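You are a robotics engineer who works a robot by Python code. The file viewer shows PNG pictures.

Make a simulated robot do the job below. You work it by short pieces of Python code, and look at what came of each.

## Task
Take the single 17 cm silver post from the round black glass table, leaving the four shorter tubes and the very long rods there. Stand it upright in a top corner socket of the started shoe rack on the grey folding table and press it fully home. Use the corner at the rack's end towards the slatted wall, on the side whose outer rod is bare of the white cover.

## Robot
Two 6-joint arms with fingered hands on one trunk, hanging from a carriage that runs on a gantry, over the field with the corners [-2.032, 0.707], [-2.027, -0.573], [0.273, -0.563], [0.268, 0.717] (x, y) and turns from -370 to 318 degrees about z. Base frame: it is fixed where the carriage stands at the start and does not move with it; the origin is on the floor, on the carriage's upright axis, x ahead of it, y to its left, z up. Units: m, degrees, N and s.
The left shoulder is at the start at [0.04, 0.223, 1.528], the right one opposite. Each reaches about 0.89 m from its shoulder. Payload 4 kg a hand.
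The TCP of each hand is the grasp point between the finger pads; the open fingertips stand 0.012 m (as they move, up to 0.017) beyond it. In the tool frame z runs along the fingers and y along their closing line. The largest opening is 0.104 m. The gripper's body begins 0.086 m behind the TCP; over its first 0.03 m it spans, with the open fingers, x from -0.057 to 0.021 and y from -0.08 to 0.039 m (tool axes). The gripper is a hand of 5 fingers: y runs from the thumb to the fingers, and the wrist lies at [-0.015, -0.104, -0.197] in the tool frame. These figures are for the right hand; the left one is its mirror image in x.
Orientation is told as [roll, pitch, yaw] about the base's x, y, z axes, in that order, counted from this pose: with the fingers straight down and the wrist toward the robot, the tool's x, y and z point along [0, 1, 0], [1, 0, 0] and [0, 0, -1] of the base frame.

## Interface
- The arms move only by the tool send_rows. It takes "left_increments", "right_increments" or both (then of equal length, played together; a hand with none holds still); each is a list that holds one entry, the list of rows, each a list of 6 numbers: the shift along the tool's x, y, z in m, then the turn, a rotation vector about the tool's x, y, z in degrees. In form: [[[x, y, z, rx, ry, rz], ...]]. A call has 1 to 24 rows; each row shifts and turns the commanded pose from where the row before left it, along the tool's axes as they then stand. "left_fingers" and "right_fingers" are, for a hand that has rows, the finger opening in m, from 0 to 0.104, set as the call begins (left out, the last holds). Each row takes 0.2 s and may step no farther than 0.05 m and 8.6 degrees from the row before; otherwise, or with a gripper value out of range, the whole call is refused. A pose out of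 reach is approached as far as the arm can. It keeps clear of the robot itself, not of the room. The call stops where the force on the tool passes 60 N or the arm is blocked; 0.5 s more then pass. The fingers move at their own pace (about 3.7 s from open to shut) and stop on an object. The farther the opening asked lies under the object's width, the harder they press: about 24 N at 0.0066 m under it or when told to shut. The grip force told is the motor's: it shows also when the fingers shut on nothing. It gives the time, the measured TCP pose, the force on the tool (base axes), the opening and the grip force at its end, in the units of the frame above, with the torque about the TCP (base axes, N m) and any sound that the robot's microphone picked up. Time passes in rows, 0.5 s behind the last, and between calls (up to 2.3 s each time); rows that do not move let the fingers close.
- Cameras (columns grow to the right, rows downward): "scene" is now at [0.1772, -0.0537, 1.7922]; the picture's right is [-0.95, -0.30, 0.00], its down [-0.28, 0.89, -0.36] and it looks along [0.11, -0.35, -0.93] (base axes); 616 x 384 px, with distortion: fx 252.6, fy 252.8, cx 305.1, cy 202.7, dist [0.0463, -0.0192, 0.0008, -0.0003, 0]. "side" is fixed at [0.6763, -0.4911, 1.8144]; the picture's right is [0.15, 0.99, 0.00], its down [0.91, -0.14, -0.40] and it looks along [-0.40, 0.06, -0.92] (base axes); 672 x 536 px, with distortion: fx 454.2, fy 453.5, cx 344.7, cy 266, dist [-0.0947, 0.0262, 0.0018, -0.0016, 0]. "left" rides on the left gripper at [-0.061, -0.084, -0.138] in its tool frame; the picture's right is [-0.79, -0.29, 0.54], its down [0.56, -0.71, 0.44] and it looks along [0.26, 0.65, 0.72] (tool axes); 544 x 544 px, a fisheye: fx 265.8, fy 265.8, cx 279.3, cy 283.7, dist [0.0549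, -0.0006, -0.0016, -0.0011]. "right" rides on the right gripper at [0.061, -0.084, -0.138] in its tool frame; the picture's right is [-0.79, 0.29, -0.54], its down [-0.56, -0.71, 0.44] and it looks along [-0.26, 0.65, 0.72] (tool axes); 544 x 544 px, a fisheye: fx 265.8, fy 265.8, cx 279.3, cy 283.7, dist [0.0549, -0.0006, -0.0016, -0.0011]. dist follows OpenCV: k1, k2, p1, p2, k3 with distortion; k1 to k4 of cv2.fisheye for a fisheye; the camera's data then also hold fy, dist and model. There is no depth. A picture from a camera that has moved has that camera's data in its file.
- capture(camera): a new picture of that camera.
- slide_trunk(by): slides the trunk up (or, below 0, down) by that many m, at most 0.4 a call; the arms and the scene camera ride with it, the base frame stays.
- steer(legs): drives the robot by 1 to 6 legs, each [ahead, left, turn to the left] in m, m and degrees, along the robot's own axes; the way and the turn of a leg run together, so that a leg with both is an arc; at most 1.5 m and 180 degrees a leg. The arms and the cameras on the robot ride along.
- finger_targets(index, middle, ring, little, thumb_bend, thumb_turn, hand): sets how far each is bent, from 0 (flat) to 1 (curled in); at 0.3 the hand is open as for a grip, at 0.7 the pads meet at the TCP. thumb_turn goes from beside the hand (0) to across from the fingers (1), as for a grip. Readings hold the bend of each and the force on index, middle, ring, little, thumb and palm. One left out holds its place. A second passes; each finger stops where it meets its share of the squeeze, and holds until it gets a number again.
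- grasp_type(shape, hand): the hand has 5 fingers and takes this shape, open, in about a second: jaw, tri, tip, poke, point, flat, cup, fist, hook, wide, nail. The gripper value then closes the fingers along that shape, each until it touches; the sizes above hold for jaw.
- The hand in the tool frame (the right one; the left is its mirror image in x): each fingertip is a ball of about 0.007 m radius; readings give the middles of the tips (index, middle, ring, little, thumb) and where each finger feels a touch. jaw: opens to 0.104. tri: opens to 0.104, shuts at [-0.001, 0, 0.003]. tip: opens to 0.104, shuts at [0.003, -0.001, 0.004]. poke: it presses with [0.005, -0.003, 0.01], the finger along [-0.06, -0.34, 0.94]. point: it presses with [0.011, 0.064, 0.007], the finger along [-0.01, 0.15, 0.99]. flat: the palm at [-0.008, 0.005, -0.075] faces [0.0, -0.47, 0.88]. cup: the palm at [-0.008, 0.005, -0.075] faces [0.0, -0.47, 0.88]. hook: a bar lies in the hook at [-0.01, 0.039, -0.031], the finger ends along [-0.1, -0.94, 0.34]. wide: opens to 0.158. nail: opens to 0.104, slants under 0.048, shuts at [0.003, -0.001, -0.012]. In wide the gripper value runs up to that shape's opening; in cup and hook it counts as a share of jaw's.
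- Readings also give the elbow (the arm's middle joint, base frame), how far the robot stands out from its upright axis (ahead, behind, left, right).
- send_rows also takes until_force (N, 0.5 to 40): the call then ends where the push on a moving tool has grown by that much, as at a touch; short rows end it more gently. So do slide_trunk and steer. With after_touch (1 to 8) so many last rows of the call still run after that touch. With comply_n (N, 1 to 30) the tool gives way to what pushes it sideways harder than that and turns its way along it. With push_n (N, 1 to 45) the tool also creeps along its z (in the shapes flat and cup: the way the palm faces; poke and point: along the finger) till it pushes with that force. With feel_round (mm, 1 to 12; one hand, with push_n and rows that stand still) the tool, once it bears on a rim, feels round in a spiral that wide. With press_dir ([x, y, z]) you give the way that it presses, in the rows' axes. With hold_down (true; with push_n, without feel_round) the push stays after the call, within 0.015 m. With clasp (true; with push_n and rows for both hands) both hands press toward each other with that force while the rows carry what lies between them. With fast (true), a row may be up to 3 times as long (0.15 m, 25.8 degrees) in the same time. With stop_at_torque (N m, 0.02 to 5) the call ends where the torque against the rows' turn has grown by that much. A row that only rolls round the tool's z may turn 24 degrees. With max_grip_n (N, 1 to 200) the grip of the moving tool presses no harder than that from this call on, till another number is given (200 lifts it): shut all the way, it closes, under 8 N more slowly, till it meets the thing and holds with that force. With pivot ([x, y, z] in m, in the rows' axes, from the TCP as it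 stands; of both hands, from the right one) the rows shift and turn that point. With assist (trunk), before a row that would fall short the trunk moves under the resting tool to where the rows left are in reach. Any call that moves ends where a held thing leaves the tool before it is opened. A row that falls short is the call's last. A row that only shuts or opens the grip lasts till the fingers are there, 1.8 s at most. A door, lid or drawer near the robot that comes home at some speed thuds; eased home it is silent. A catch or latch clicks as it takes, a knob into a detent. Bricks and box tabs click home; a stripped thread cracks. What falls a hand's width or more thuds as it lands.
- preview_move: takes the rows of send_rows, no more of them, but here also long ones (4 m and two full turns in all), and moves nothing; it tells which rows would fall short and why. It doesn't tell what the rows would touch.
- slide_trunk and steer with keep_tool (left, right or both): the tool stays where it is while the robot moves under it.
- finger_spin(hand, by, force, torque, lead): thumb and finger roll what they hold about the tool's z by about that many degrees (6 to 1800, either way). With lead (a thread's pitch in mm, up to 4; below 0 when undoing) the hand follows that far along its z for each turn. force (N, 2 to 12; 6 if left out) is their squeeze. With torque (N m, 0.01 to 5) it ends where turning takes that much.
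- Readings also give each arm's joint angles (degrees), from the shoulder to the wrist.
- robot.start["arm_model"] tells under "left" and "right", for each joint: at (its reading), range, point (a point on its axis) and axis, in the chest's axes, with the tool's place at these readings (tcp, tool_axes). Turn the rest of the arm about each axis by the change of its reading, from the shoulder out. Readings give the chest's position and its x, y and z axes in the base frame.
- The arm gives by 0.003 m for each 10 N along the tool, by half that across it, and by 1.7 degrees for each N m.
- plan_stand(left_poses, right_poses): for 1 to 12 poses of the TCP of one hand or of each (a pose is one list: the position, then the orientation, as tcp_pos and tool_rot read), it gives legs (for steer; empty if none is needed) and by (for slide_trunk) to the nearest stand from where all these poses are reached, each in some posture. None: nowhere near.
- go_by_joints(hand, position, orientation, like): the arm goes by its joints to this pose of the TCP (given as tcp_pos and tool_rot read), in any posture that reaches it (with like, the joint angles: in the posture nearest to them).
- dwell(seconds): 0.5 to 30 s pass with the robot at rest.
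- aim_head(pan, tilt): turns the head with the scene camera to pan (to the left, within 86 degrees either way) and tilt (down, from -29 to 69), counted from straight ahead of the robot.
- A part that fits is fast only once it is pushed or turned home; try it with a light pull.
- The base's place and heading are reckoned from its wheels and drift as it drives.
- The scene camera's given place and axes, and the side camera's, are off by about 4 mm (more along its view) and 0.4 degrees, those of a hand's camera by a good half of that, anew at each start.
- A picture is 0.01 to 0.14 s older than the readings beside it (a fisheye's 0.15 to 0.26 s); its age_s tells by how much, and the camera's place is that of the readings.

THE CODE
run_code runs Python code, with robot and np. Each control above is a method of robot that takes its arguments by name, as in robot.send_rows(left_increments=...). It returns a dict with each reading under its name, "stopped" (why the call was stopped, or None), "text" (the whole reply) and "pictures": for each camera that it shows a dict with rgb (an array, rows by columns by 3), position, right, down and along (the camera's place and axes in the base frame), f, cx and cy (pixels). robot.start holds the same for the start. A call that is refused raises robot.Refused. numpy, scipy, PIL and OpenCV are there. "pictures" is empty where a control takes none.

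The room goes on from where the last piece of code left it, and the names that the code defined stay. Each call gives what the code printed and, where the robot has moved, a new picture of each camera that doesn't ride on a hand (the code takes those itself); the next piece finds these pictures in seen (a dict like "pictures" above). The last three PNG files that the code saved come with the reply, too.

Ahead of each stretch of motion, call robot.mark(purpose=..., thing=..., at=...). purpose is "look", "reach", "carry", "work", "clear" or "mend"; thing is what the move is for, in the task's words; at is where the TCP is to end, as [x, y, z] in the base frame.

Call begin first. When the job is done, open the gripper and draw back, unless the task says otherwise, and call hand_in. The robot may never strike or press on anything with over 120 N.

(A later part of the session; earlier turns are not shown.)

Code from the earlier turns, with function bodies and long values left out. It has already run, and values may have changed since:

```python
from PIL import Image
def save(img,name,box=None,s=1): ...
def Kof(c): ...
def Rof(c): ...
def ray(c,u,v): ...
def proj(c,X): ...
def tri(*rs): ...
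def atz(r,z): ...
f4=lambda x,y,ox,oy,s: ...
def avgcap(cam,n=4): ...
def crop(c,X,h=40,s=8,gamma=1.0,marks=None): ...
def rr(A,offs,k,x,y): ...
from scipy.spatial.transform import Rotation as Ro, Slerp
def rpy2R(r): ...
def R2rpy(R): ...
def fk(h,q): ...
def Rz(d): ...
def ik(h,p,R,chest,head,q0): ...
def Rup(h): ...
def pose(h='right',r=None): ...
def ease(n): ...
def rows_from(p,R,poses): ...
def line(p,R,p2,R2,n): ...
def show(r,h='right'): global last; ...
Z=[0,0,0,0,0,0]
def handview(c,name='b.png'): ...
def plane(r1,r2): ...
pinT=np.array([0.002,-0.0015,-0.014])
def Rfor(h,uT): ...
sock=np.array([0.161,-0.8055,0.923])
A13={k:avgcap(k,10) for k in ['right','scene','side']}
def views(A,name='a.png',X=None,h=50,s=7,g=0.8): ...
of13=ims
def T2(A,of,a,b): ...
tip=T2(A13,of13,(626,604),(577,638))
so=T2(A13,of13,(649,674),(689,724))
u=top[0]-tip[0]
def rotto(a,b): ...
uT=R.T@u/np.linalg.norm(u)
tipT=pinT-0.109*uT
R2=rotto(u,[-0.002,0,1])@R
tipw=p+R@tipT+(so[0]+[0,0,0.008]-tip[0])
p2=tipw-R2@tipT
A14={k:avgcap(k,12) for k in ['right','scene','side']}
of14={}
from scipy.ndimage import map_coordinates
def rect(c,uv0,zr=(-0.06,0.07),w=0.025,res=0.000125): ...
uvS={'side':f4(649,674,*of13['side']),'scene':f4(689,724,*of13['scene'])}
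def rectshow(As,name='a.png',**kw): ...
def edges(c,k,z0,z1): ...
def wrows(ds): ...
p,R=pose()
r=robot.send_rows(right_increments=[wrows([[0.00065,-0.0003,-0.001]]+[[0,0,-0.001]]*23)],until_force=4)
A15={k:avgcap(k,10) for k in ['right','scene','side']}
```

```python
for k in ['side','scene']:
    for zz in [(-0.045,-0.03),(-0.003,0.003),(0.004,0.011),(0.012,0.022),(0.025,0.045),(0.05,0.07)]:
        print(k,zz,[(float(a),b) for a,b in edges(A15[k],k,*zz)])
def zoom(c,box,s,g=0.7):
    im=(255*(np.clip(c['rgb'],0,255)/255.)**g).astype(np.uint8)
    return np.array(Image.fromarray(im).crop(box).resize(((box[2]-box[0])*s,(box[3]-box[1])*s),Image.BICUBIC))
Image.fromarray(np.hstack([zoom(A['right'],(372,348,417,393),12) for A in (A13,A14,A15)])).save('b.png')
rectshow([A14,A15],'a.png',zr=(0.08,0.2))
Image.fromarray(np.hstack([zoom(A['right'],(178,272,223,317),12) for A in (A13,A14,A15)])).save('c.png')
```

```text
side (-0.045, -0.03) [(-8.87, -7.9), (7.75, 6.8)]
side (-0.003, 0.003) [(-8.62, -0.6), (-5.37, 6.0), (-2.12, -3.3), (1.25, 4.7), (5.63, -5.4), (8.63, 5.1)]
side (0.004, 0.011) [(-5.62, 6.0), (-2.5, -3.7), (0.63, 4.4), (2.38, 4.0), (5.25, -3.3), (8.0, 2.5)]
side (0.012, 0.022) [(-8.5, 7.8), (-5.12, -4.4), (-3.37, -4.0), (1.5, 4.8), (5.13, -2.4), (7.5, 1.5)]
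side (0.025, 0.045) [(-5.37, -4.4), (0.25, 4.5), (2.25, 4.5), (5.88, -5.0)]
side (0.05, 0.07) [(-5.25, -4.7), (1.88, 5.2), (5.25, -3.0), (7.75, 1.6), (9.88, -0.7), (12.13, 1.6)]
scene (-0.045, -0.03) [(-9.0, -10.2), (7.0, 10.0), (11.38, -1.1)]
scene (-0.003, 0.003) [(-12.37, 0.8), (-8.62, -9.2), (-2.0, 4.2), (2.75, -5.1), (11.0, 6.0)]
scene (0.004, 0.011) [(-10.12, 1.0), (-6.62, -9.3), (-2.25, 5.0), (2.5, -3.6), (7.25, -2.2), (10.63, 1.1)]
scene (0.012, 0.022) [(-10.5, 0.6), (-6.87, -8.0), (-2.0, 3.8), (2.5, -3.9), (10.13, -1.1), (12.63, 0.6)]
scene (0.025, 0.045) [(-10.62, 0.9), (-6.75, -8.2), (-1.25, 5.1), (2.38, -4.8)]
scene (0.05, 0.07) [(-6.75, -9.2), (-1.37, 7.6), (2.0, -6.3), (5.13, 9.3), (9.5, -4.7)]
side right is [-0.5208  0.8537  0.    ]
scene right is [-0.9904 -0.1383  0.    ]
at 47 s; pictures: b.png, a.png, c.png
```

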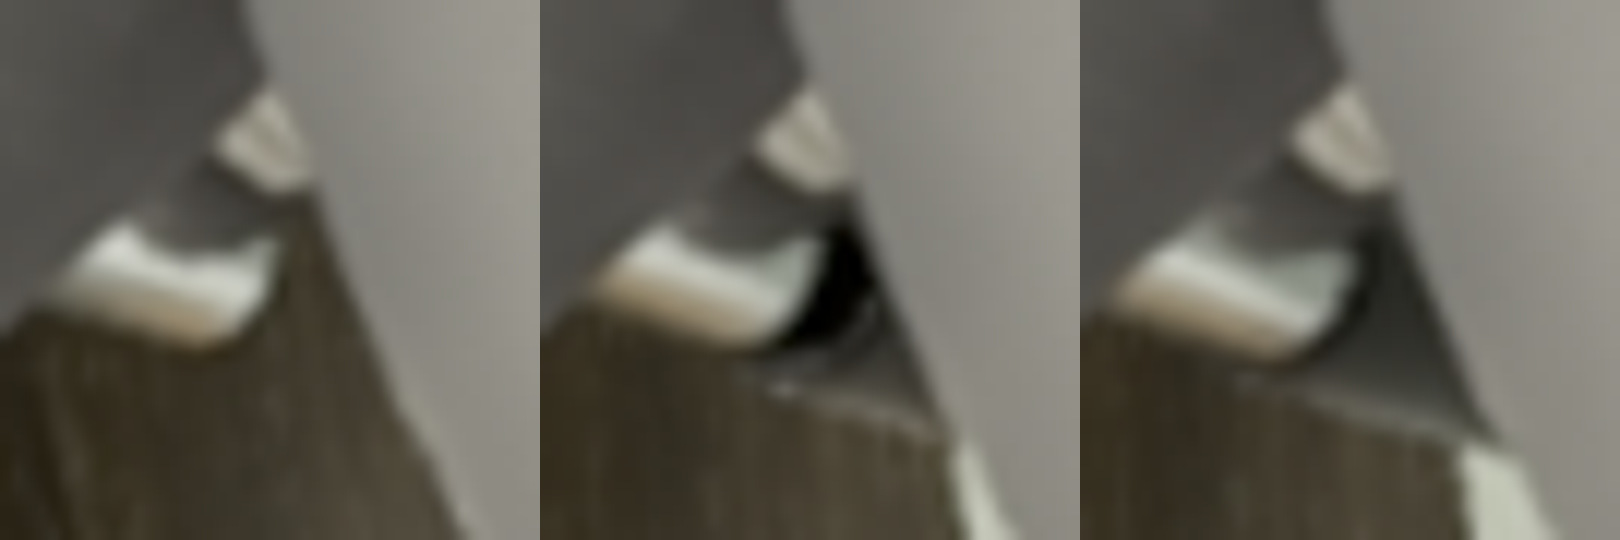

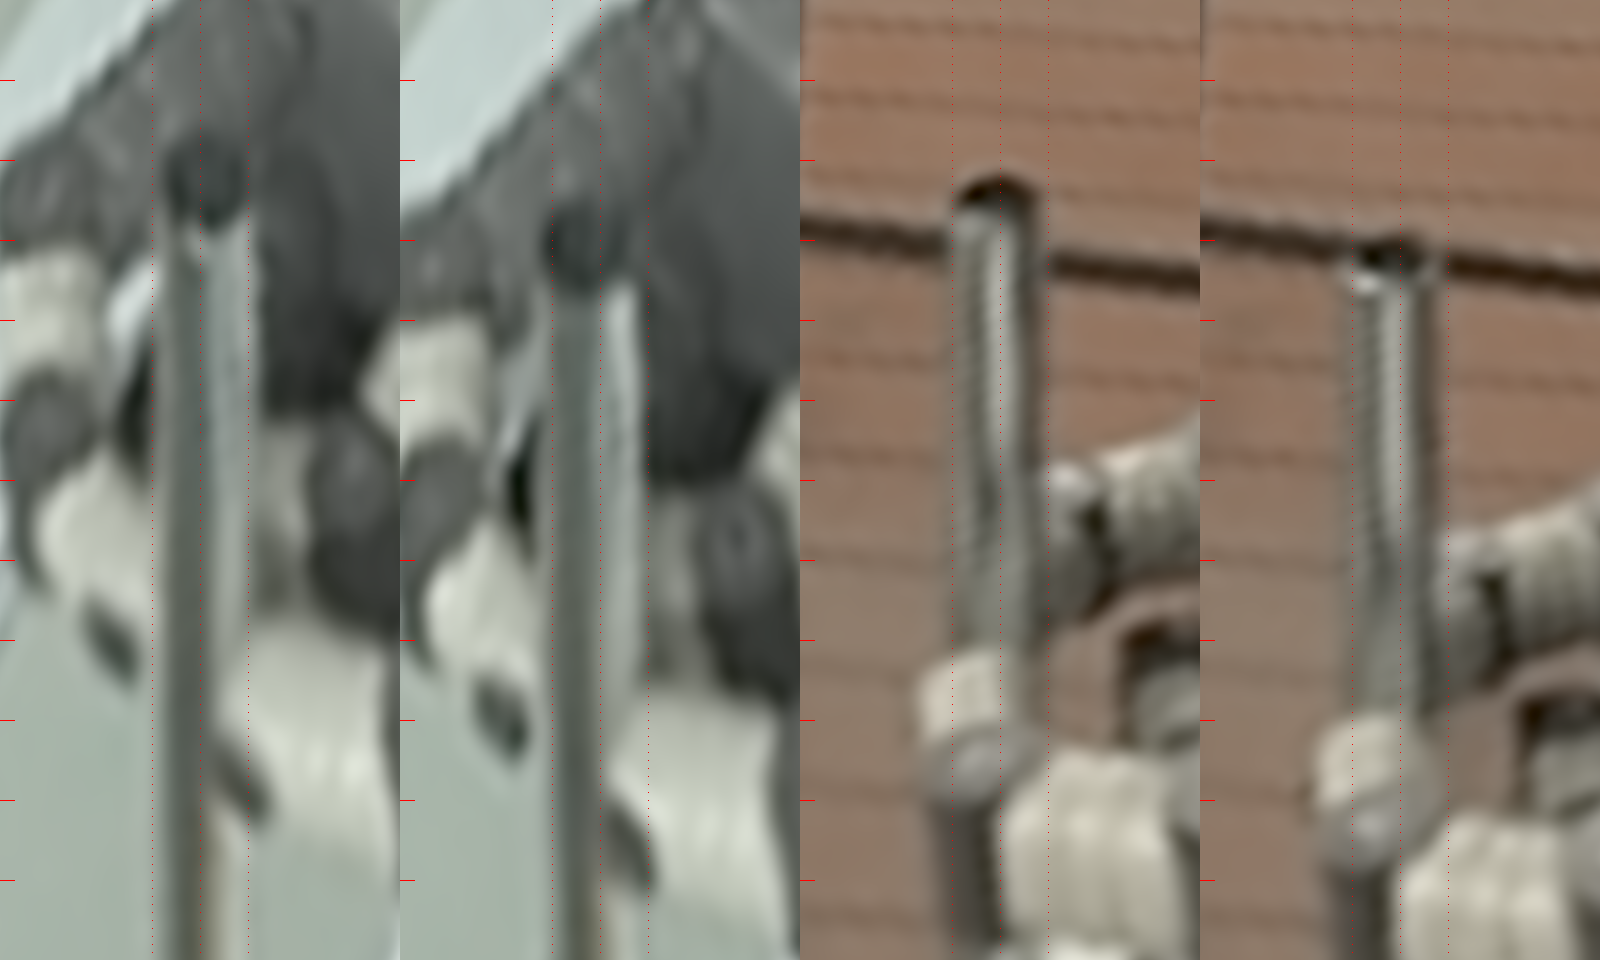

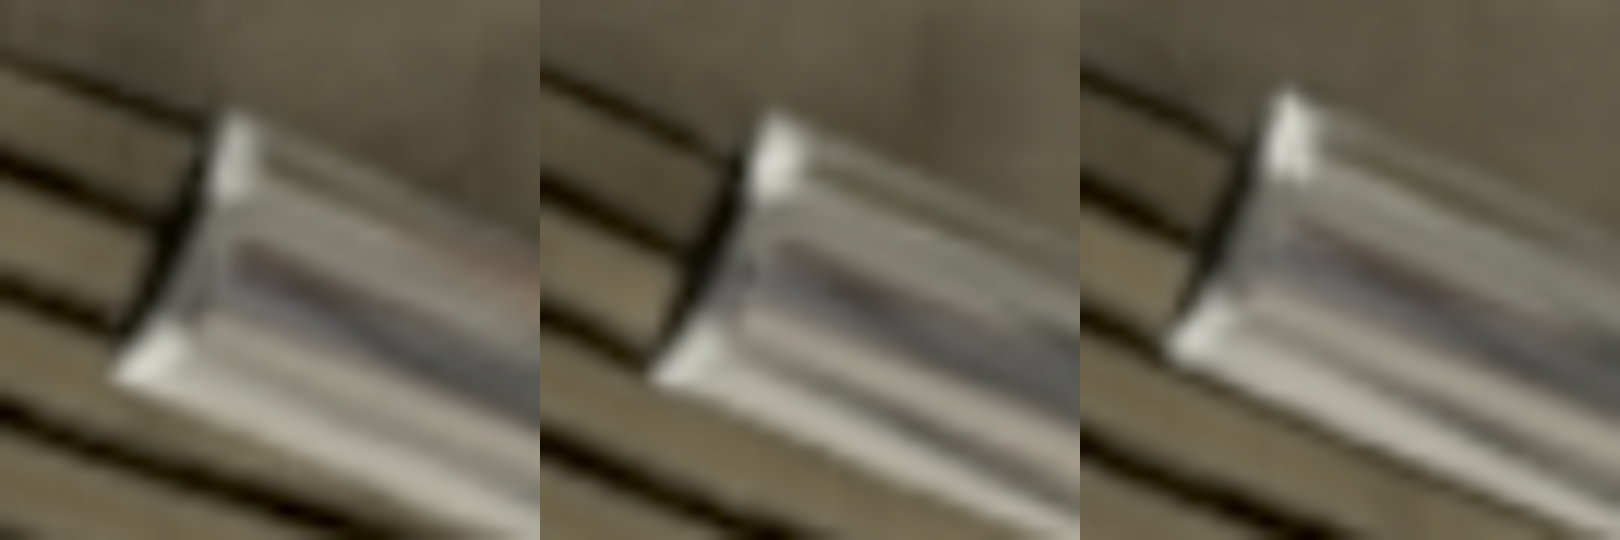

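```python
def hand_rect(c,uv0=(390,372),rng=0.236,zr=(-0.03,0.03),w=0.016,res=0.00005):
    o,d=ray(c,*uv0); X0=o+d*rng
    lat=np.cross(d,[0,0,1]); lat/=np.linalg.norm(lat)
    a=np.arange(-w,w,res); z=np.arange(zr[1],zr[0],-res*1.5)
    X=X0+a[None,:,None]*lat+z[:,None,None]*np.array([0,0,1.]); uv=proj(c,X.reshape(-1,3))
    im=np.stack([map_coordinates(c['rgb'][...,i],[uv[:,1],uv[:,0]],order=3) for i in range(3)],-1).reshape(len(z),len(a),3)
    return im,a,z,lat
def hand_show(As,name):
    out=[]
    for A in As:
        im,a,z,lat=hand_rect(A['right']); im2=(255*(np.clip(im*1.3,0,255)/255)**0.6).astype(np.uint8).copy()
        for x in np.arange(-0.01,0.011,0.002): im2[::10,np.argmin(abs(a-x))]=(255,0,0)
        out.append(im2); print('right is',lat)
        for z0,z1 in [(0.012,0.018),(0.005,0.012),(-0.012,-0.006),(-0.02,-0.012),(-0.028,-0.02)]:
            pr=im[(z>z0)&(z<z1)].mean(0); g=np.linalg.norm(np.gradient(pr,axis=0),axis=1); sg=np.gradient(pr.mean(1))
            print((z0,z1),[(round(float(a[i])*1000,2),round(float(g[i]*np.sign(sg[i])),1)) for i in range(1,len(a)-1) if g[i]>g[i-1] and g[i]>=g[i+1] and g[i]>0.5 and -0.013<a[i]<0])
    Image.fromarray(np.hstack(out)).save(name)
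p,R=pose(); print(np.linalg.norm(p+R@tipT-A15['right']['position']))
hand_show([A14,A15],'a.png')
for k in ['side','scene']:
    for A in (A13,A14,A15):
        im,a,z,lat=rect(A[k],uvS[k],zr=(-0.018,0.014)); print(k,im[::8,np.abs(a+0.0005)<0.002].mean((1,2)).round(0).astype(int).tolist())
    for zz in [(-0.025,-0.015),(-0.012,-0.002)]: print(k,zz,[(float(a),b) for a,b in edges(A13[k],k,*zz)])
```

```text
0.23669652416772913
right is [-0.5492 -0.8357  0.    ]
(0.012, 0.018) [(-3.6, 2.9), (-1.3, 2.0)]
(0.005, 0.012) [(-3.7, 3.3), (-1.15, 3.3)]
(-0.012, -0.006) [(-6.5, 1.9), (-5.15, -1.6), (-2.45, -1.4)]
(-0.02, -0.012) [(-6.45, 1.6), (-4.7, -1.6)]
(-0.028, -0.02) [(-6.4, 1.8), (-4.9, -1.3), (-1.65, 1.1), (-0.75, 1.2)]
right is [-0.5491 -0.8358  0.    ]
(0.012, 0.018) [(-4.55, 3.0), (-2.05, 2.4)]
(0.005, 0.012) [(-4.55, 3.2), (-2.1, 3.4)]
(-0.012, -0.006) [(-7.4, 1.8), (-5.65, -1.2)]
(-0.02, -0.012) [(-7.35, 1.8), (-5.55, -1.5)]
(-0.028, -0.02) [(-9.4, 0.6), (-7.3, 1.3), (-5.7, -1.8), (-1.8, 1.2), (-0.6, 1.1)]
side [83, 77, 66, 51, 35, 21, 11, 5, 2, 2, 2, 3, 4, 4, 3, 3, 3, 2, 1, 0, -1, 1, 6, 14, 24, 35, 42, 43, 39, 32, 25, 20]
side [74, 75, 75, 75, 76, 77, 79, 80, 80, 81, 81, 81, 79, 73, 62, 49, 35, 22, 11, 3, -1, -1, 4, 13, 24, 35, 42, 44, 40, 32, 25, 20]
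side [73, 73, 73, 73, 72, 73, 74, 74, 74, 73, 72, 71, 70, 70, 71, 72, 73, 73, 72, 70, 66, 61, 55, 50, 46, 45, 44, 43, 41, 36, 31, 26]
side (-0.025, -0.015) [(-12.62, -2.7), (-9.37, 1.9), (-6.62, -1.6), (7.63, 8.8), (11.13, -1.0)]
side (-0.012, -0.002) [(-10.0, 1.3), (-7.37, -1.4), (-3.62, -0.8), (7.63, 8.5), (11.5, -0.9)]
scene [68, 66, 65, 64, 61, 60, 58, 52, 41, 26, 13, 4, 0, 0, -1, -1, 0, 4, 11, 18, 23, 24, 21, 17, 12, 10, 10, 10, 11, 12, 12, 11]
scene [120, 120, 119, 119, 119, 119, 121, 122, 125, 127, 125, 112, 88, 58, 31, 12, 2, 2, 9, 18, 26, 28, 26, 20, 15, 12, 10, 11, 11, 12, 12, 12]
scene [126, 126, 126, 126, 126, 127, 127, 127, 126, 126, 126, 125, 124, 124, 125, 127, 130, 133, 132, 125, 109, 87, 61, 36, 18, 10, 8, 9, 11, 12, 12, 12]
scene (-0.025, -0.015) [(-12.75, 1.1), (-8.62, -10.4), (8.13, 8.4)]
scene (-0.012, -0.002) [(-12.75, 0.9), (-8.37, -10.3), (6.63, 1.6), (10.38, 1.9)]
at 47 s; pictures: a.png
```

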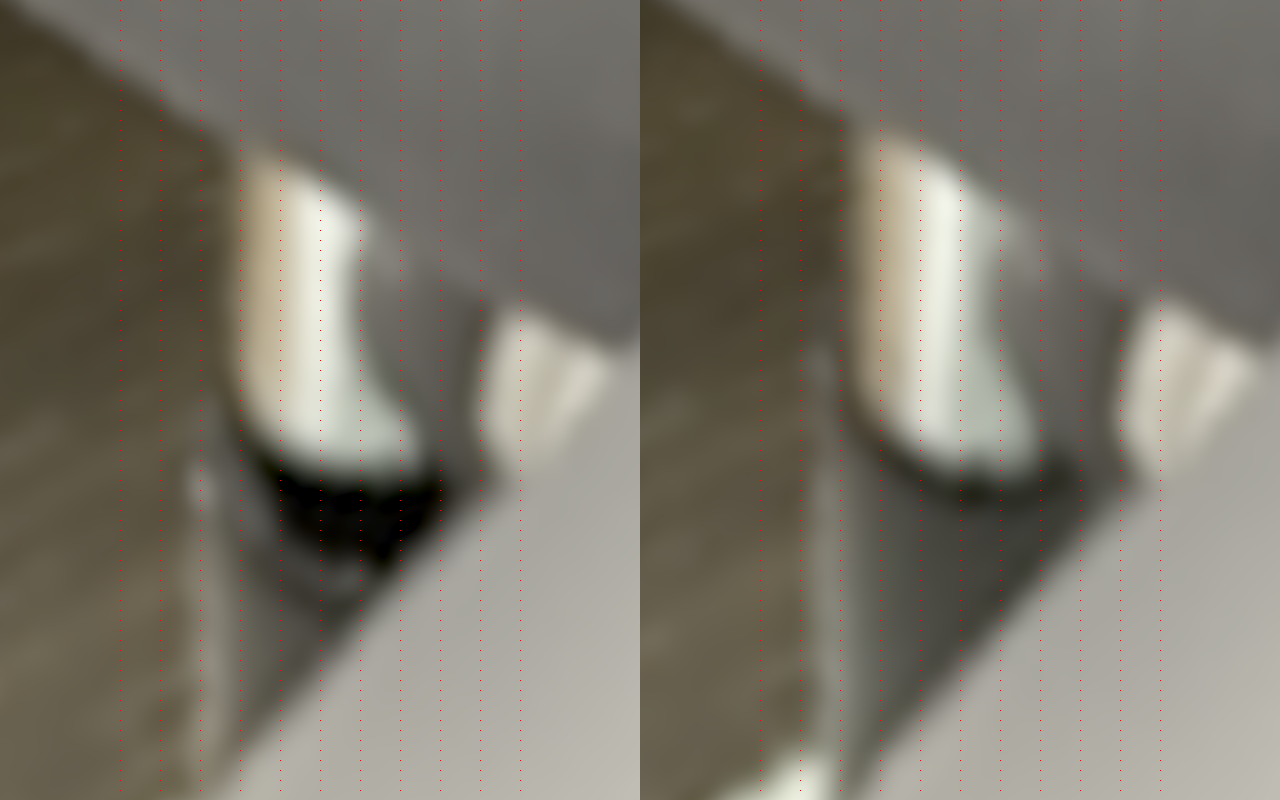

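```python
r=robot.send_rows(right_increments=[wrows([[0,0,0.0015],[0.0004,-0.0002,0.0015]])]); show(r)
A16={k:avgcap(k,12) for k in ['right','scene','side']}; r16=r
def meas(A):
    for k in ['side','scene']:
        for zz in [(-0.045,-0.03),(0.004,0.011),(0.025,0.045),(0.05,0.07)]:
            print(k,zz,[(float(a),b) for a,b in edges(A[k],k,*zz)])
meas(A16); rectshow([A15,A16],'a.png',zr=(-0.04,0.05)); hand_show([A15,A16],'b.png')
```

```text
stopped: None
  time_s 48.2
  right_tcp_pos [0.1722, -0.8154, 1.0267]
  right_tool_rot [87.7, 12.9, -95.2]
  right_ft_force [0.0, -0.1, -0.1]
  right_ft_torque [0.0, 0.02, 0.02]
  right_width 0.0065
  right_grasp_force 12.0
  right_shape nail
  right_bend [0.75, 1.0, 1.0, 1.0, 0.5, 1.0]
  right_finger forces [11.7, 0.0, 0.0, 0.0, 11.8, 0.0]
  right_fingertips [[0.0063, 0.0076, -0.0113], [-0.0101, -0.0023, -0.0588], [-0.027, -0.0035, -0.0664], [-0.0425, -0.0069, -0.0699], [0.0006, -0.0124, -0.0133]]
  right_touch [[0.0057, 0.0037, -0.0122], None, None, None, [0.0019, -0.0085, -0.0136]]
  right_joint angles [31.3, 26.0, 0.0, 84.4, 43.3, -37.5, 82.2]
  right_elbow [-0.1378, -0.4136, 0.9539]
  right joints allow a turn about the tool's z of [100.0, -20.0]
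  robot x, y, heading [-0.0004, 0.0034, -49.8]
  chest position [-0.0, 0.0005, 1.1995]
side (-0.045, -0.03) [(-13.0, 0.7), (-8.87, -8.0), (7.63, 6.8)]
side (0.004, 0.011) [(-7.5, 6.6), (-4.25, -3.7), (-0.25, 4.9), (4.0, -5.6), (7.13, 5.1)]
side (0.025, 0.045) [(-4.87, -4.6), (-0.5, 4.8), (4.38, -2.9), (6.63, -2.5), (10.88, 1.4)]
side (0.05, 0.07) [(-5.5, -5.5), (0.25, 5.0), (4.5, -2.3), (7.38, 1.7), (10.38, -1.0), (12.88, 1.3)]
scene (-0.045, -0.03) [(-9.12, -10.2), (7.0, 10.2), (11.38, -1.1)]
scene (0.004, 0.011) [(-11.12, 1.0), (-7.37, -8.8), (-2.75, 5.6), (1.75, -4.8), (7.88, -1.6)]
scene (0.025, 0.045) [(-11.12, 0.8), (-7.37, -8.4), (-2.12, 4.6), (1.5, -3.9), (5.5, -1.9)]
scene (0.05, 0.07) [(-7.25, -8.5), (-2.0, 6.0), (1.38, -5.2), (4.75, 9.3), (9.5, -4.3)]
side right is [-0.5208  0.8537  0.    ]
scene right is [-0.9904 -0.1383  0.    ]
right is [-0.5491 -0.8358  0.    ]
(0.012, 0.018) [(-4.55, 3.0), (-2.05, 2.4)]
(0.005, 0.012) [(-4.55, 3.2), (-2.1, 3.4)]
(-0.012, -0.006) [(-7.4, 1.8), (-5.65, -1.2)]
(-0.02, -0.012) [(-7.35, 1.8), (-5.55, -1.5)]
(-0.028, -0.02) [(-9.4, 0.6), (-7.3, 1.3), (-5.7, -1.8), (-1.8, 1.2), (-0.6, 1.1)]
right is [-0.5495 -0.8355  0.    ]
(0.012, 0.018) [(-3.6, 2.7), (-1.65, 2.3)]
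(0.005, 0.012) [(-3.2, 2.8), (-1.35, 3.2)]
(-0.012, -0.006) [(-6.9, 1.8), (-5.0, -1.3)]
(-0.02, -0.012) [(-6.75, 1.6), (-4.9, -1.6)]
(-0.028, -0.02) [(-9.35, 0.7), (-7.5, 1.4), (-5.3, -1.8), (-1.75, 1.2), (-0.55, 1.2)]
at 48 s; pictures: scene, side, a.png, b.png
```

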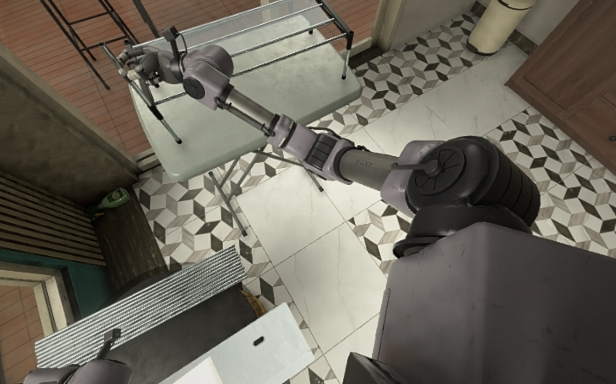

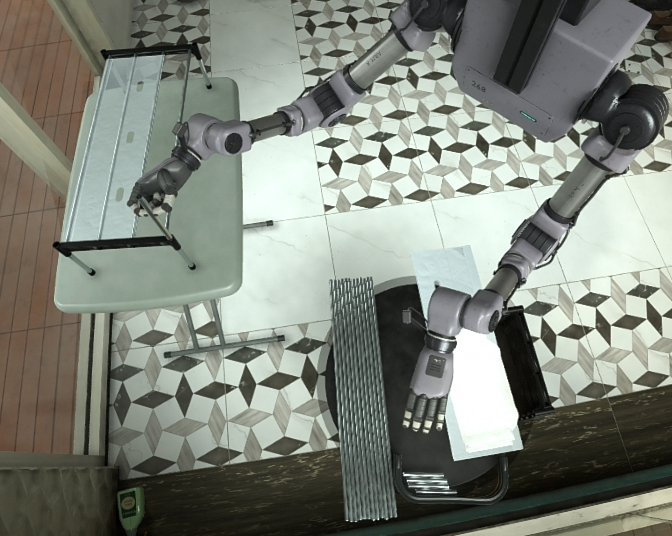

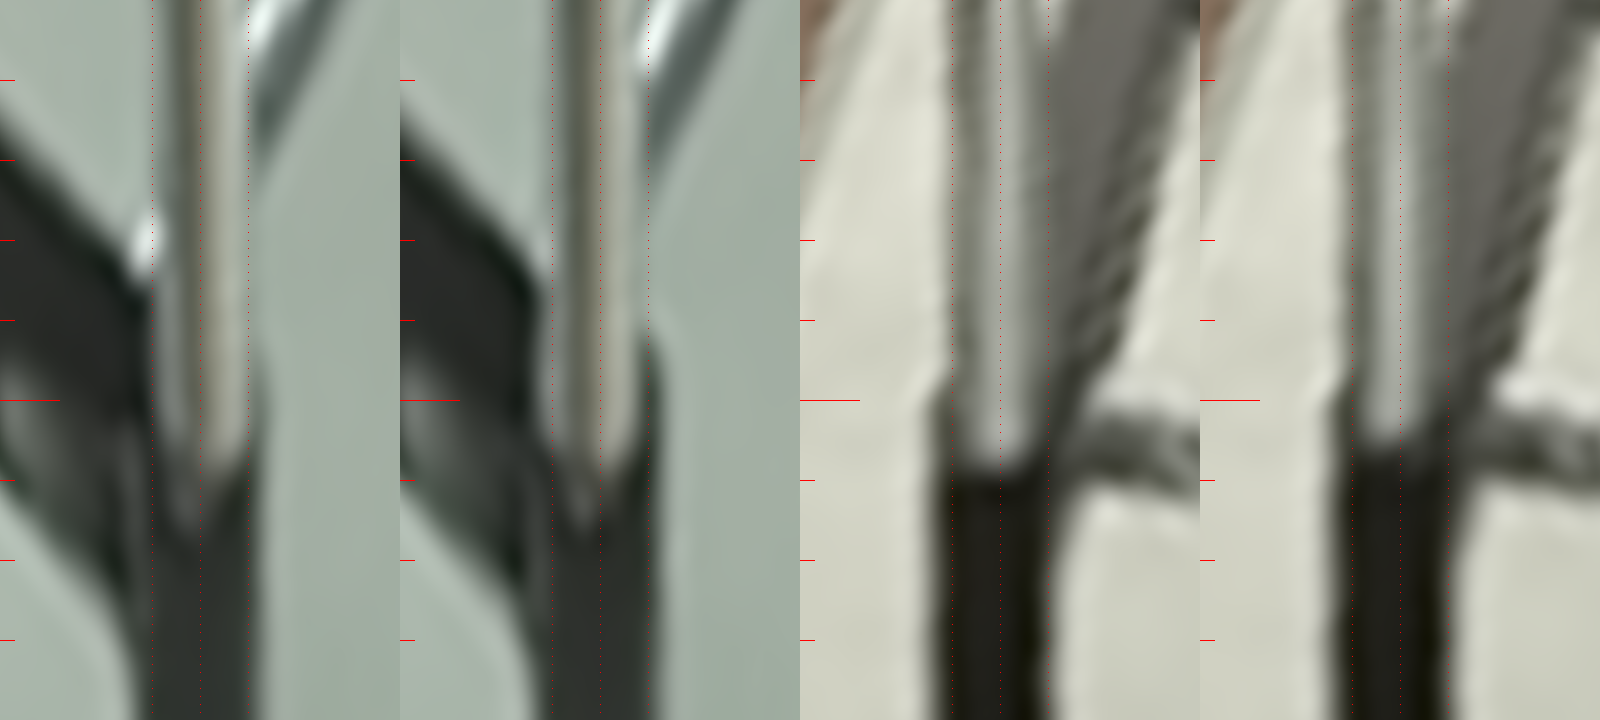

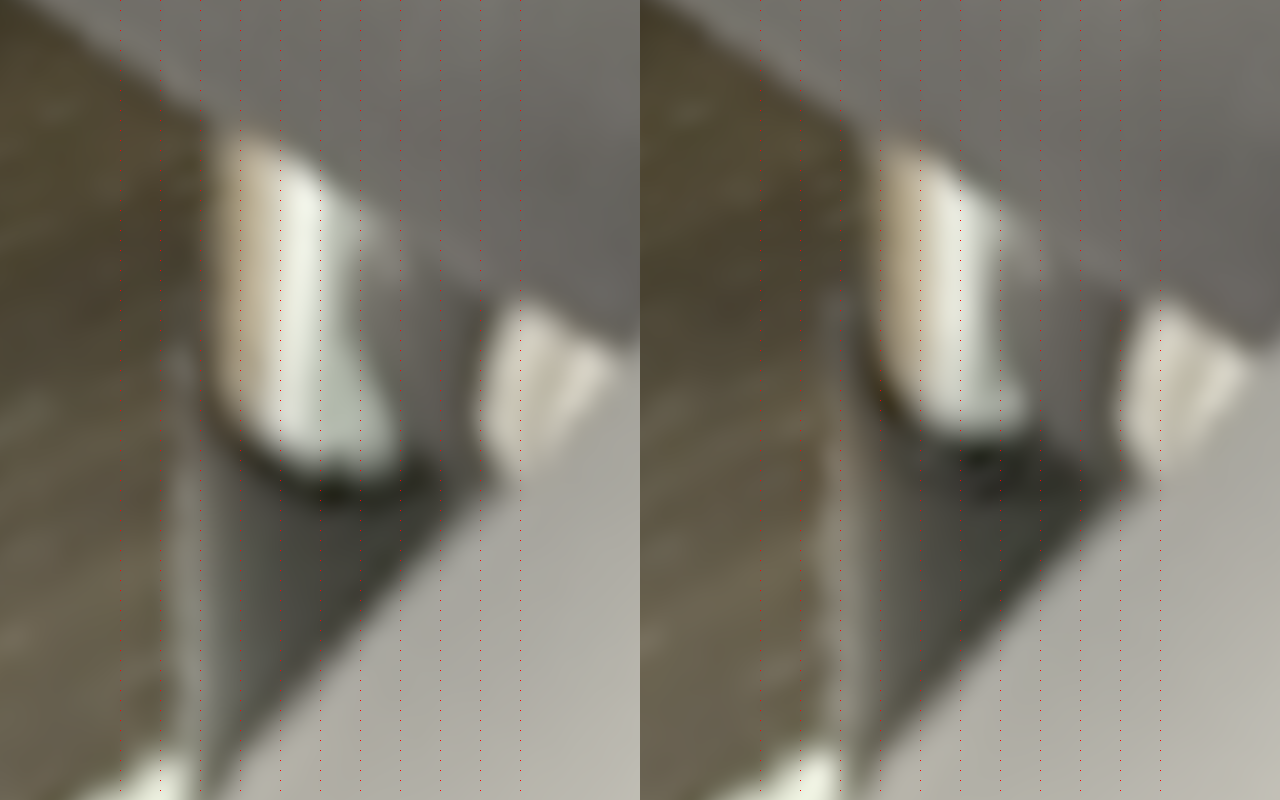

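```python
r=robot.send_rows(right_increments=[wrows([[-0.0004,0.00075,-0.0003]]+[[0,0,-0.0006]]*5+[[0,0,-0.001]]*18)],until_force=4); show(r)
A17={k:avgcap(k,12) for k in ['right','scene','side']}; r17=r
meas(A17); rectshow([A16,A17],'a.png',zr=(-0.04,0.05)); hand_show([A16,A17],'b.png'); rectshow([A15,A17],'c.png',zr=(0.08,0.19))
```

```text
stopped: stopped in row 9 (right hand): the force on the tool changed by as much as was asked; the commanded pose now lies on the row's line, as far along as the tool got
  time_s 50.5
  right_tcp_pos [0.1722, -0.815, 1.0254]
  right_tool_rot [87.7, 12.9, -95.2]
  right_ft_force [0.1, 0.2, 2.2]
  right_ft_torque [0.04, 0.0, 0.0]
  right_width 0.0065
  right_grasp_force 12.0
  right_shape nail
  right_bend [0.75, 1.0, 1.0, 1.0, 0.5, 1.0]
  right_finger forces [11.8, 0.1, 0.0, 0.0, 11.8, 0.0]
  right_fingertips [[0.0063, 0.0076, -0.0113], [-0.0101, -0.0023, -0.0588], [-0.027, -0.0035, -0.0664], [-0.0425, -0.0069, -0.0699], [0.0006, -0.0124, -0.0133]]
  right_touch [[0.0061, 0.0037, -0.0126], None, None, None, [0.0025, -0.0078, -0.0128]]
  right_joint angles [31.0, 26.1, 0.0, 84.6, 43.4, -37.3, 82.2]
  right_elbow [-0.1395, -0.4152, 0.9492]
  right joints allow a turn about the tool's z of [100.0, -20.0]
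  robot x, y, heading [-0.0004, 0.0034, -49.8]
  chest position [0.0001, 0.0004, 1.1994]
  stopped in row 9 (right hand) the force on the tool changed by as much as was asked; the commanded pose now lies on the row's line, as far along as the tool got
side (-0.045, -0.03) [(-12.75, 0.6), (-8.87, -8.3), (7.75, 6.9)]
side (0.004, 0.011) [(-6.12, 6.5), (-2.87, -3.4), (0.75, 4.9), (5.13, -3.3), (7.88, 2.7)]
side (0.025, 0.045) [(-5.12, -5.4), (0.88, 5.1), (6.13, -5.0)]
side (0.05, 0.07) [(-4.37, -4.9), (1.13, 5.0), (5.75, -2.1), (11.5, 2.2)]
scene (-0.045, -0.03) [(-9.0, -10.2), (7.0, 9.9), (11.38, -1.0)]
scene (0.004, 0.011) [(-11.25, 1.1), (-7.62, -8.5), (-2.87, 4.5), (1.88, -5.0), (8.0, -1.5), (10.75, 0.8)]
scene (0.025, 0.045) [(-11.12, 0.8), (-7.37, -8.4), (-1.87, 4.4), (1.75, -4.3)]
scene (0.05, 0.07) [(-7.0, -8.9), (-1.87, 6.7), (1.63, -5.7), (4.88, 9.4), (9.63, -4.7)]
side right is [-0.5208  0.8537  0.    ]
scene right is [-0.9904 -0.1383  0.    ]
right is [-0.5495 -0.8355  0.    ]
(0.012, 0.018) [(-3.6, 2.7), (-1.65, 2.3)]
(0.005, 0.012) [(-3.2, 2.8), (-1.35, 3.2)]
(-0.012, -0.006) [(-6.9, 1.8), (-5.0, -1.3)]
(-0.02, -0.012) [(-6.75, 1.6), (-4.9, -1.6)]
(-0.028, -0.02) [(-9.35, 0.7), (-7.5, 1.4), (-5.3, -1.8), (-1.75, 1.2), (-0.55, 1.2)]
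right is [-0.5511 -0.8344  0.    ]
(0.012, 0.018) [(-4.85, 2.7), (-2.25, 3.3)]
(0.005, 0.012) [(-4.5, 3.3), (-2.0, 3.4)]
(-0.012, -0.006) [(-6.75, 1.8), (-4.85, -1.4)]
(-0.02, -0.012) [(-6.6, 1.7), (-4.8, -1.7)]
(-0.028, -0.02) [(-9.7, 0.6), (-7.75, 2.4), (-5.45, -2.6), (-1.7, 1.2), (-0.6, 1.2)]
side right is [-0.5208  0.8537  0.    ]
scene right is [-0.9904 -0.1383  0.    ]
at 50 s; pictures: scene, side, a.png, b.png, c.png
```

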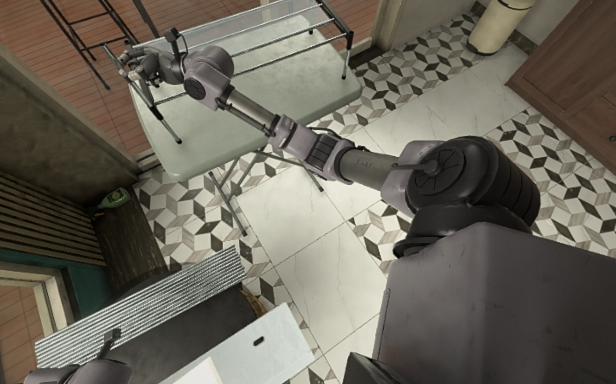

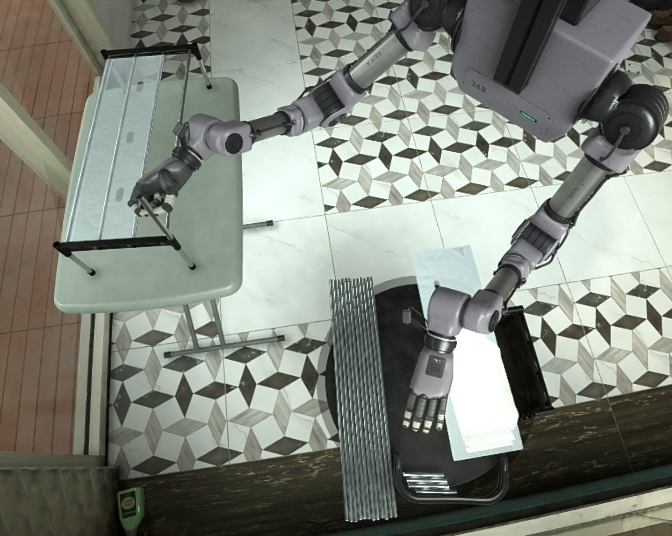

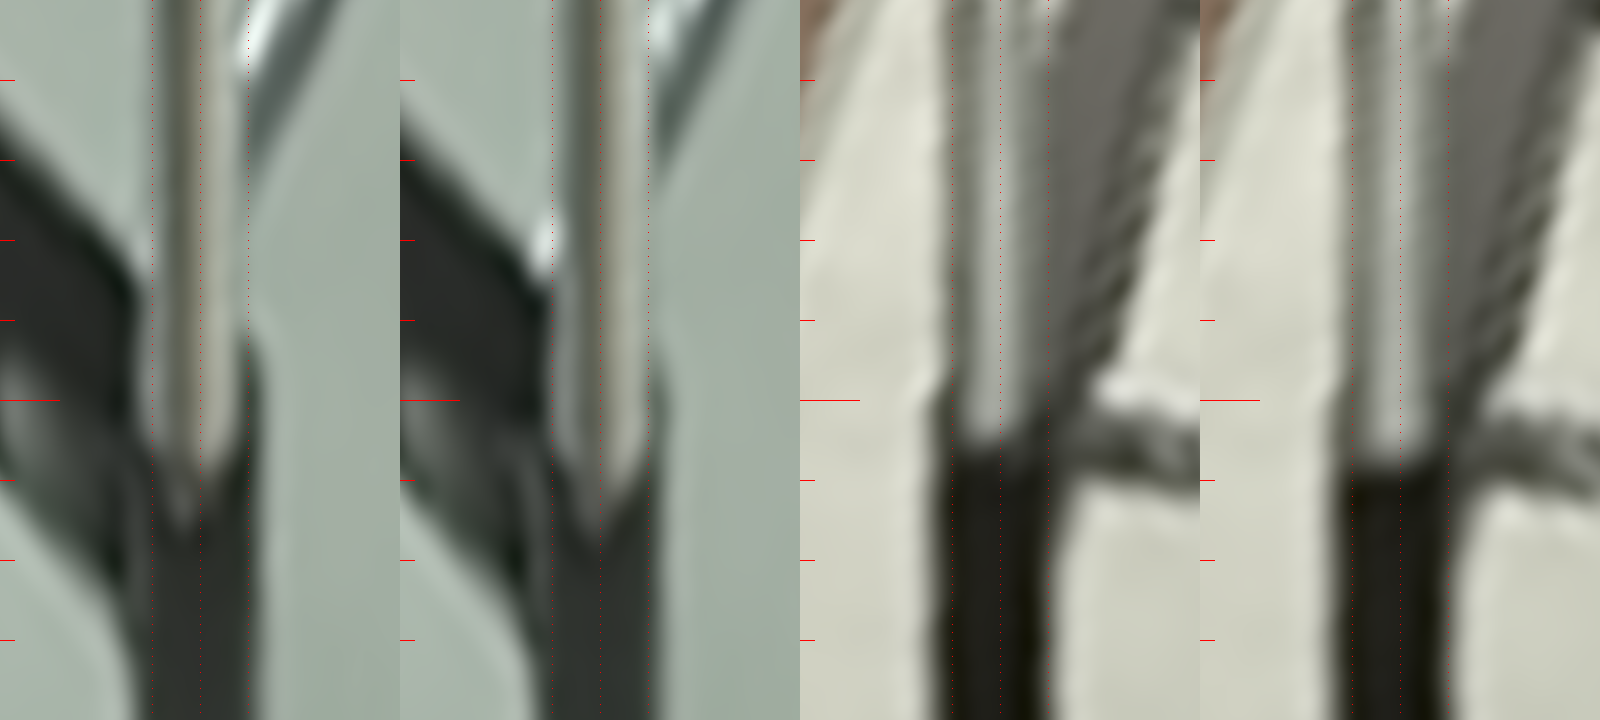

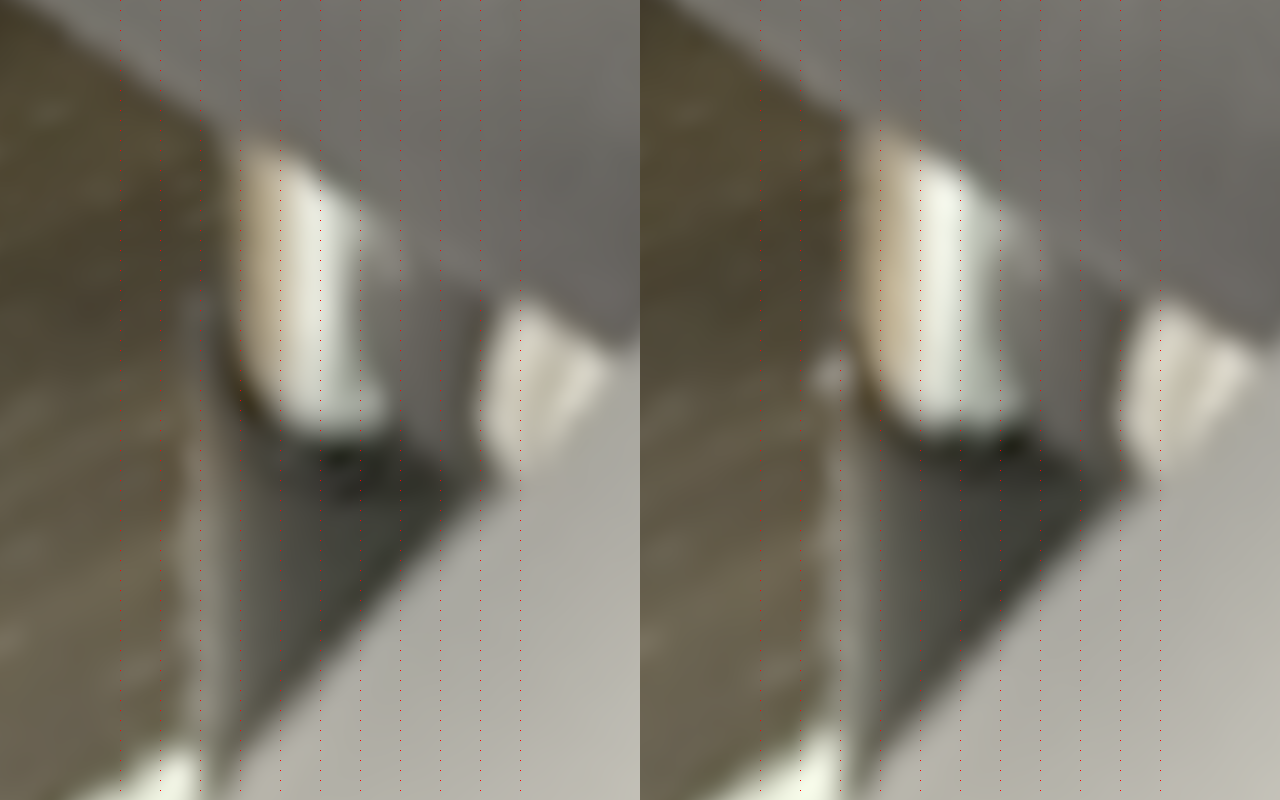

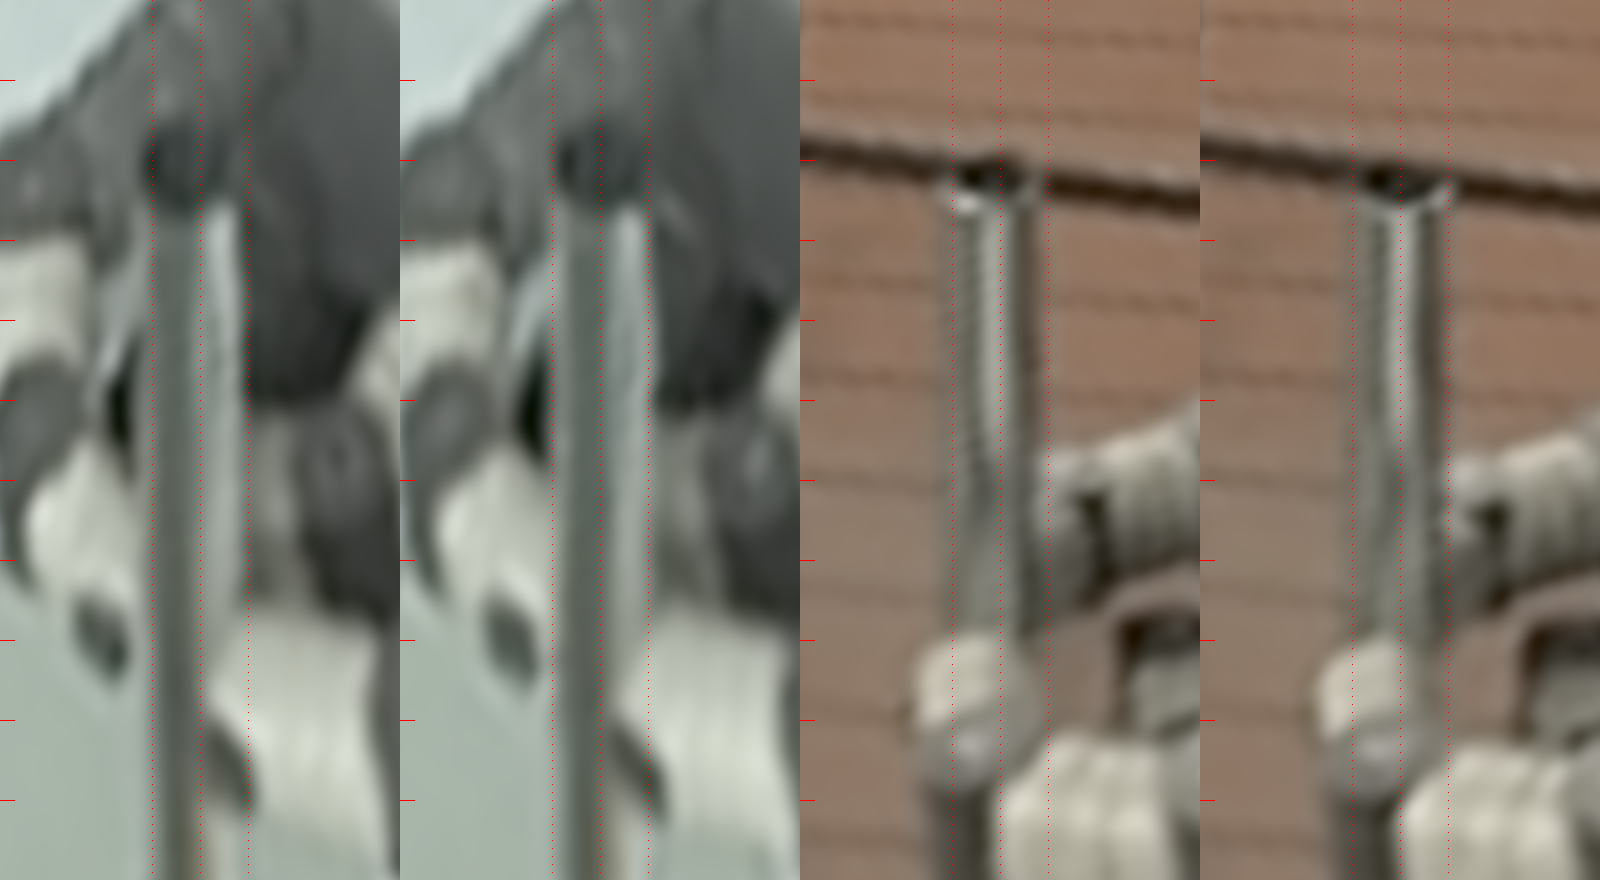

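```python
robot.mark(purpose='work',thing='17 cm silver post into the top corner socket',at=[0.172,-0.8155,1.005])
dd=np.array([-0.63,-0.78,0])*0.001
r=robot.send_rows(right_increments=[wrows([dd+[0,0,0.0001]]*4)+[Z]*2]); show(r)
A18={k:avgcap(k,12) for k in ['right','scene','side']}; r18=r
meas(A18); rectshow([A17,A18],'a.png',zr=(-0.04,0.05)); hand_show([A17,A18],'b.png'); rectshow([A17,A18],'c.png',zr=(0.08,0.19))
```

```text
stopped: None
  time_s 51.7
  right_tcp_pos [0.1701, -0.8171, 1.0257]
  right_tool_rot [87.7, 13.0, -95.2]
  right_ft_force [-0.6, 0.6, 1.5]
  right_mean force [0.48, 0.0, 0.25]
  right_ft_torque [0.02, -0.02, -0.02]
  right_width 0.0065
  right_grasp_force 11.8
  right_shape nail
  right_bend [0.75, 1.0, 1.0, 1.0, 0.5, 1.0]
  right_finger forces [11.6, 0.0, 0.0, 0.0, 11.9, 0.0]
  right_fingertips [[0.0063, 0.0076, -0.0113], [-0.0101, -0.0023, -0.0588], [-0.027, -0.0035, -0.0664], [-0.0425, -0.0069, -0.0699], [0.0006, -0.0124, -0.0133]]
  right_touch [[0.0061, 0.0044, -0.0122], None, None, None, [0.0021, -0.0077, -0.0128]]
  right_joint angles [31.1, 26.4, 0.0, 84.2, 44.1, -37.2, 81.9]
  right_elbow [-0.1418, -0.416, 0.9504]
  right joints allow a turn about the tool's z of [90.0, -20.0]
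  robot x, y, heading [-0.0004, 0.0034, -49.8]
  chest position [0.0001, 0.0006, 1.1995]
side (-0.045, -0.03) [(-13.0, 0.7), (-8.87, -8.0), (7.63, 6.7)]
side (0.004, 0.011) [(-6.5, 6.2), (-3.37, -3.3), (2.13, 4.4), (5.25, -3.9), (8.0, 2.6)]
side (0.025, 0.045) [(-5.25, -5.5), (1.88, 4.9), (5.75, -5.3), (10.5, 1.5)]
side (0.05, 0.07) [(-5.5, -5.2), (2.13, 5.3), (5.38, -3.1), (7.88, 2.2), (10.25, -1.6), (12.63, 1.6)]
scene (-0.045, -0.03) [(-9.12, -10.2), (7.13, 10.1), (11.38, -1.0)]
scene (0.004, 0.011) [(-11.12, 0.8), (-7.62, -6.3), (-2.0, 3.9), (2.0, -4.3), (7.75, -1.5)]
scene (0.025, 0.045) [(-10.37, 0.9), (-6.37, -9.7), (-1.12, 5.5), (2.75, -4.5)]
scene (0.05, 0.07) [(-9.5, 2.1), (-5.75, -9.3), (-0.37, 6.4), (3.0, -4.8), (6.25, 8.4), (10.0, -4.9)]
side right is [-0.5208  0.8537  0.    ]
scene right is [-0.9904 -0.1383  0.    ]
right is [-0.5511 -0.8344  0.    ]
(0.012, 0.018) [(-4.85, 2.7), (-2.25, 3.3)]
(0.005, 0.012) [(-4.5, 3.3), (-2.0, 3.4)]
(-0.012, -0.006) [(-6.75, 1.8), (-4.85, -1.4)]
(-0.02, -0.012) [(-6.6, 1.7), (-4.8, -1.7)]
(-0.028, -0.02) [(-9.7, 0.6), (-7.75, 2.4), (-5.45, -2.6), (-1.7, 1.2), (-0.6, 1.2)]
right is [-0.5457 -0.838   0.    ]
(0.012, 0.018) [(-6.95, 3.2), (-4.4, 3.2), (-2.05, -3.8)]
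(0.005, 0.012) [(-6.85, 2.9), (-4.7, 2.8), (-2.5, -3.3)]
(-0.012, -0.006) [(-9.2, 2.3), (-7.75, -1.5)]
(-0.02, -0.012) [(-9.3, 1.6), (-7.4, -1.4)]
(-0.028, -0.02) [(-10.15, 1.5), (-7.95, -2.3), (-3.35, 1.1), (-1.95, 1.3)]
side right is [-0.5208  0.8537  0.    ]
scene right is [-0.9904 -0.1383  0.    ]
at 52 s; pictures: scene, side, a.png, b.png, c.png
```

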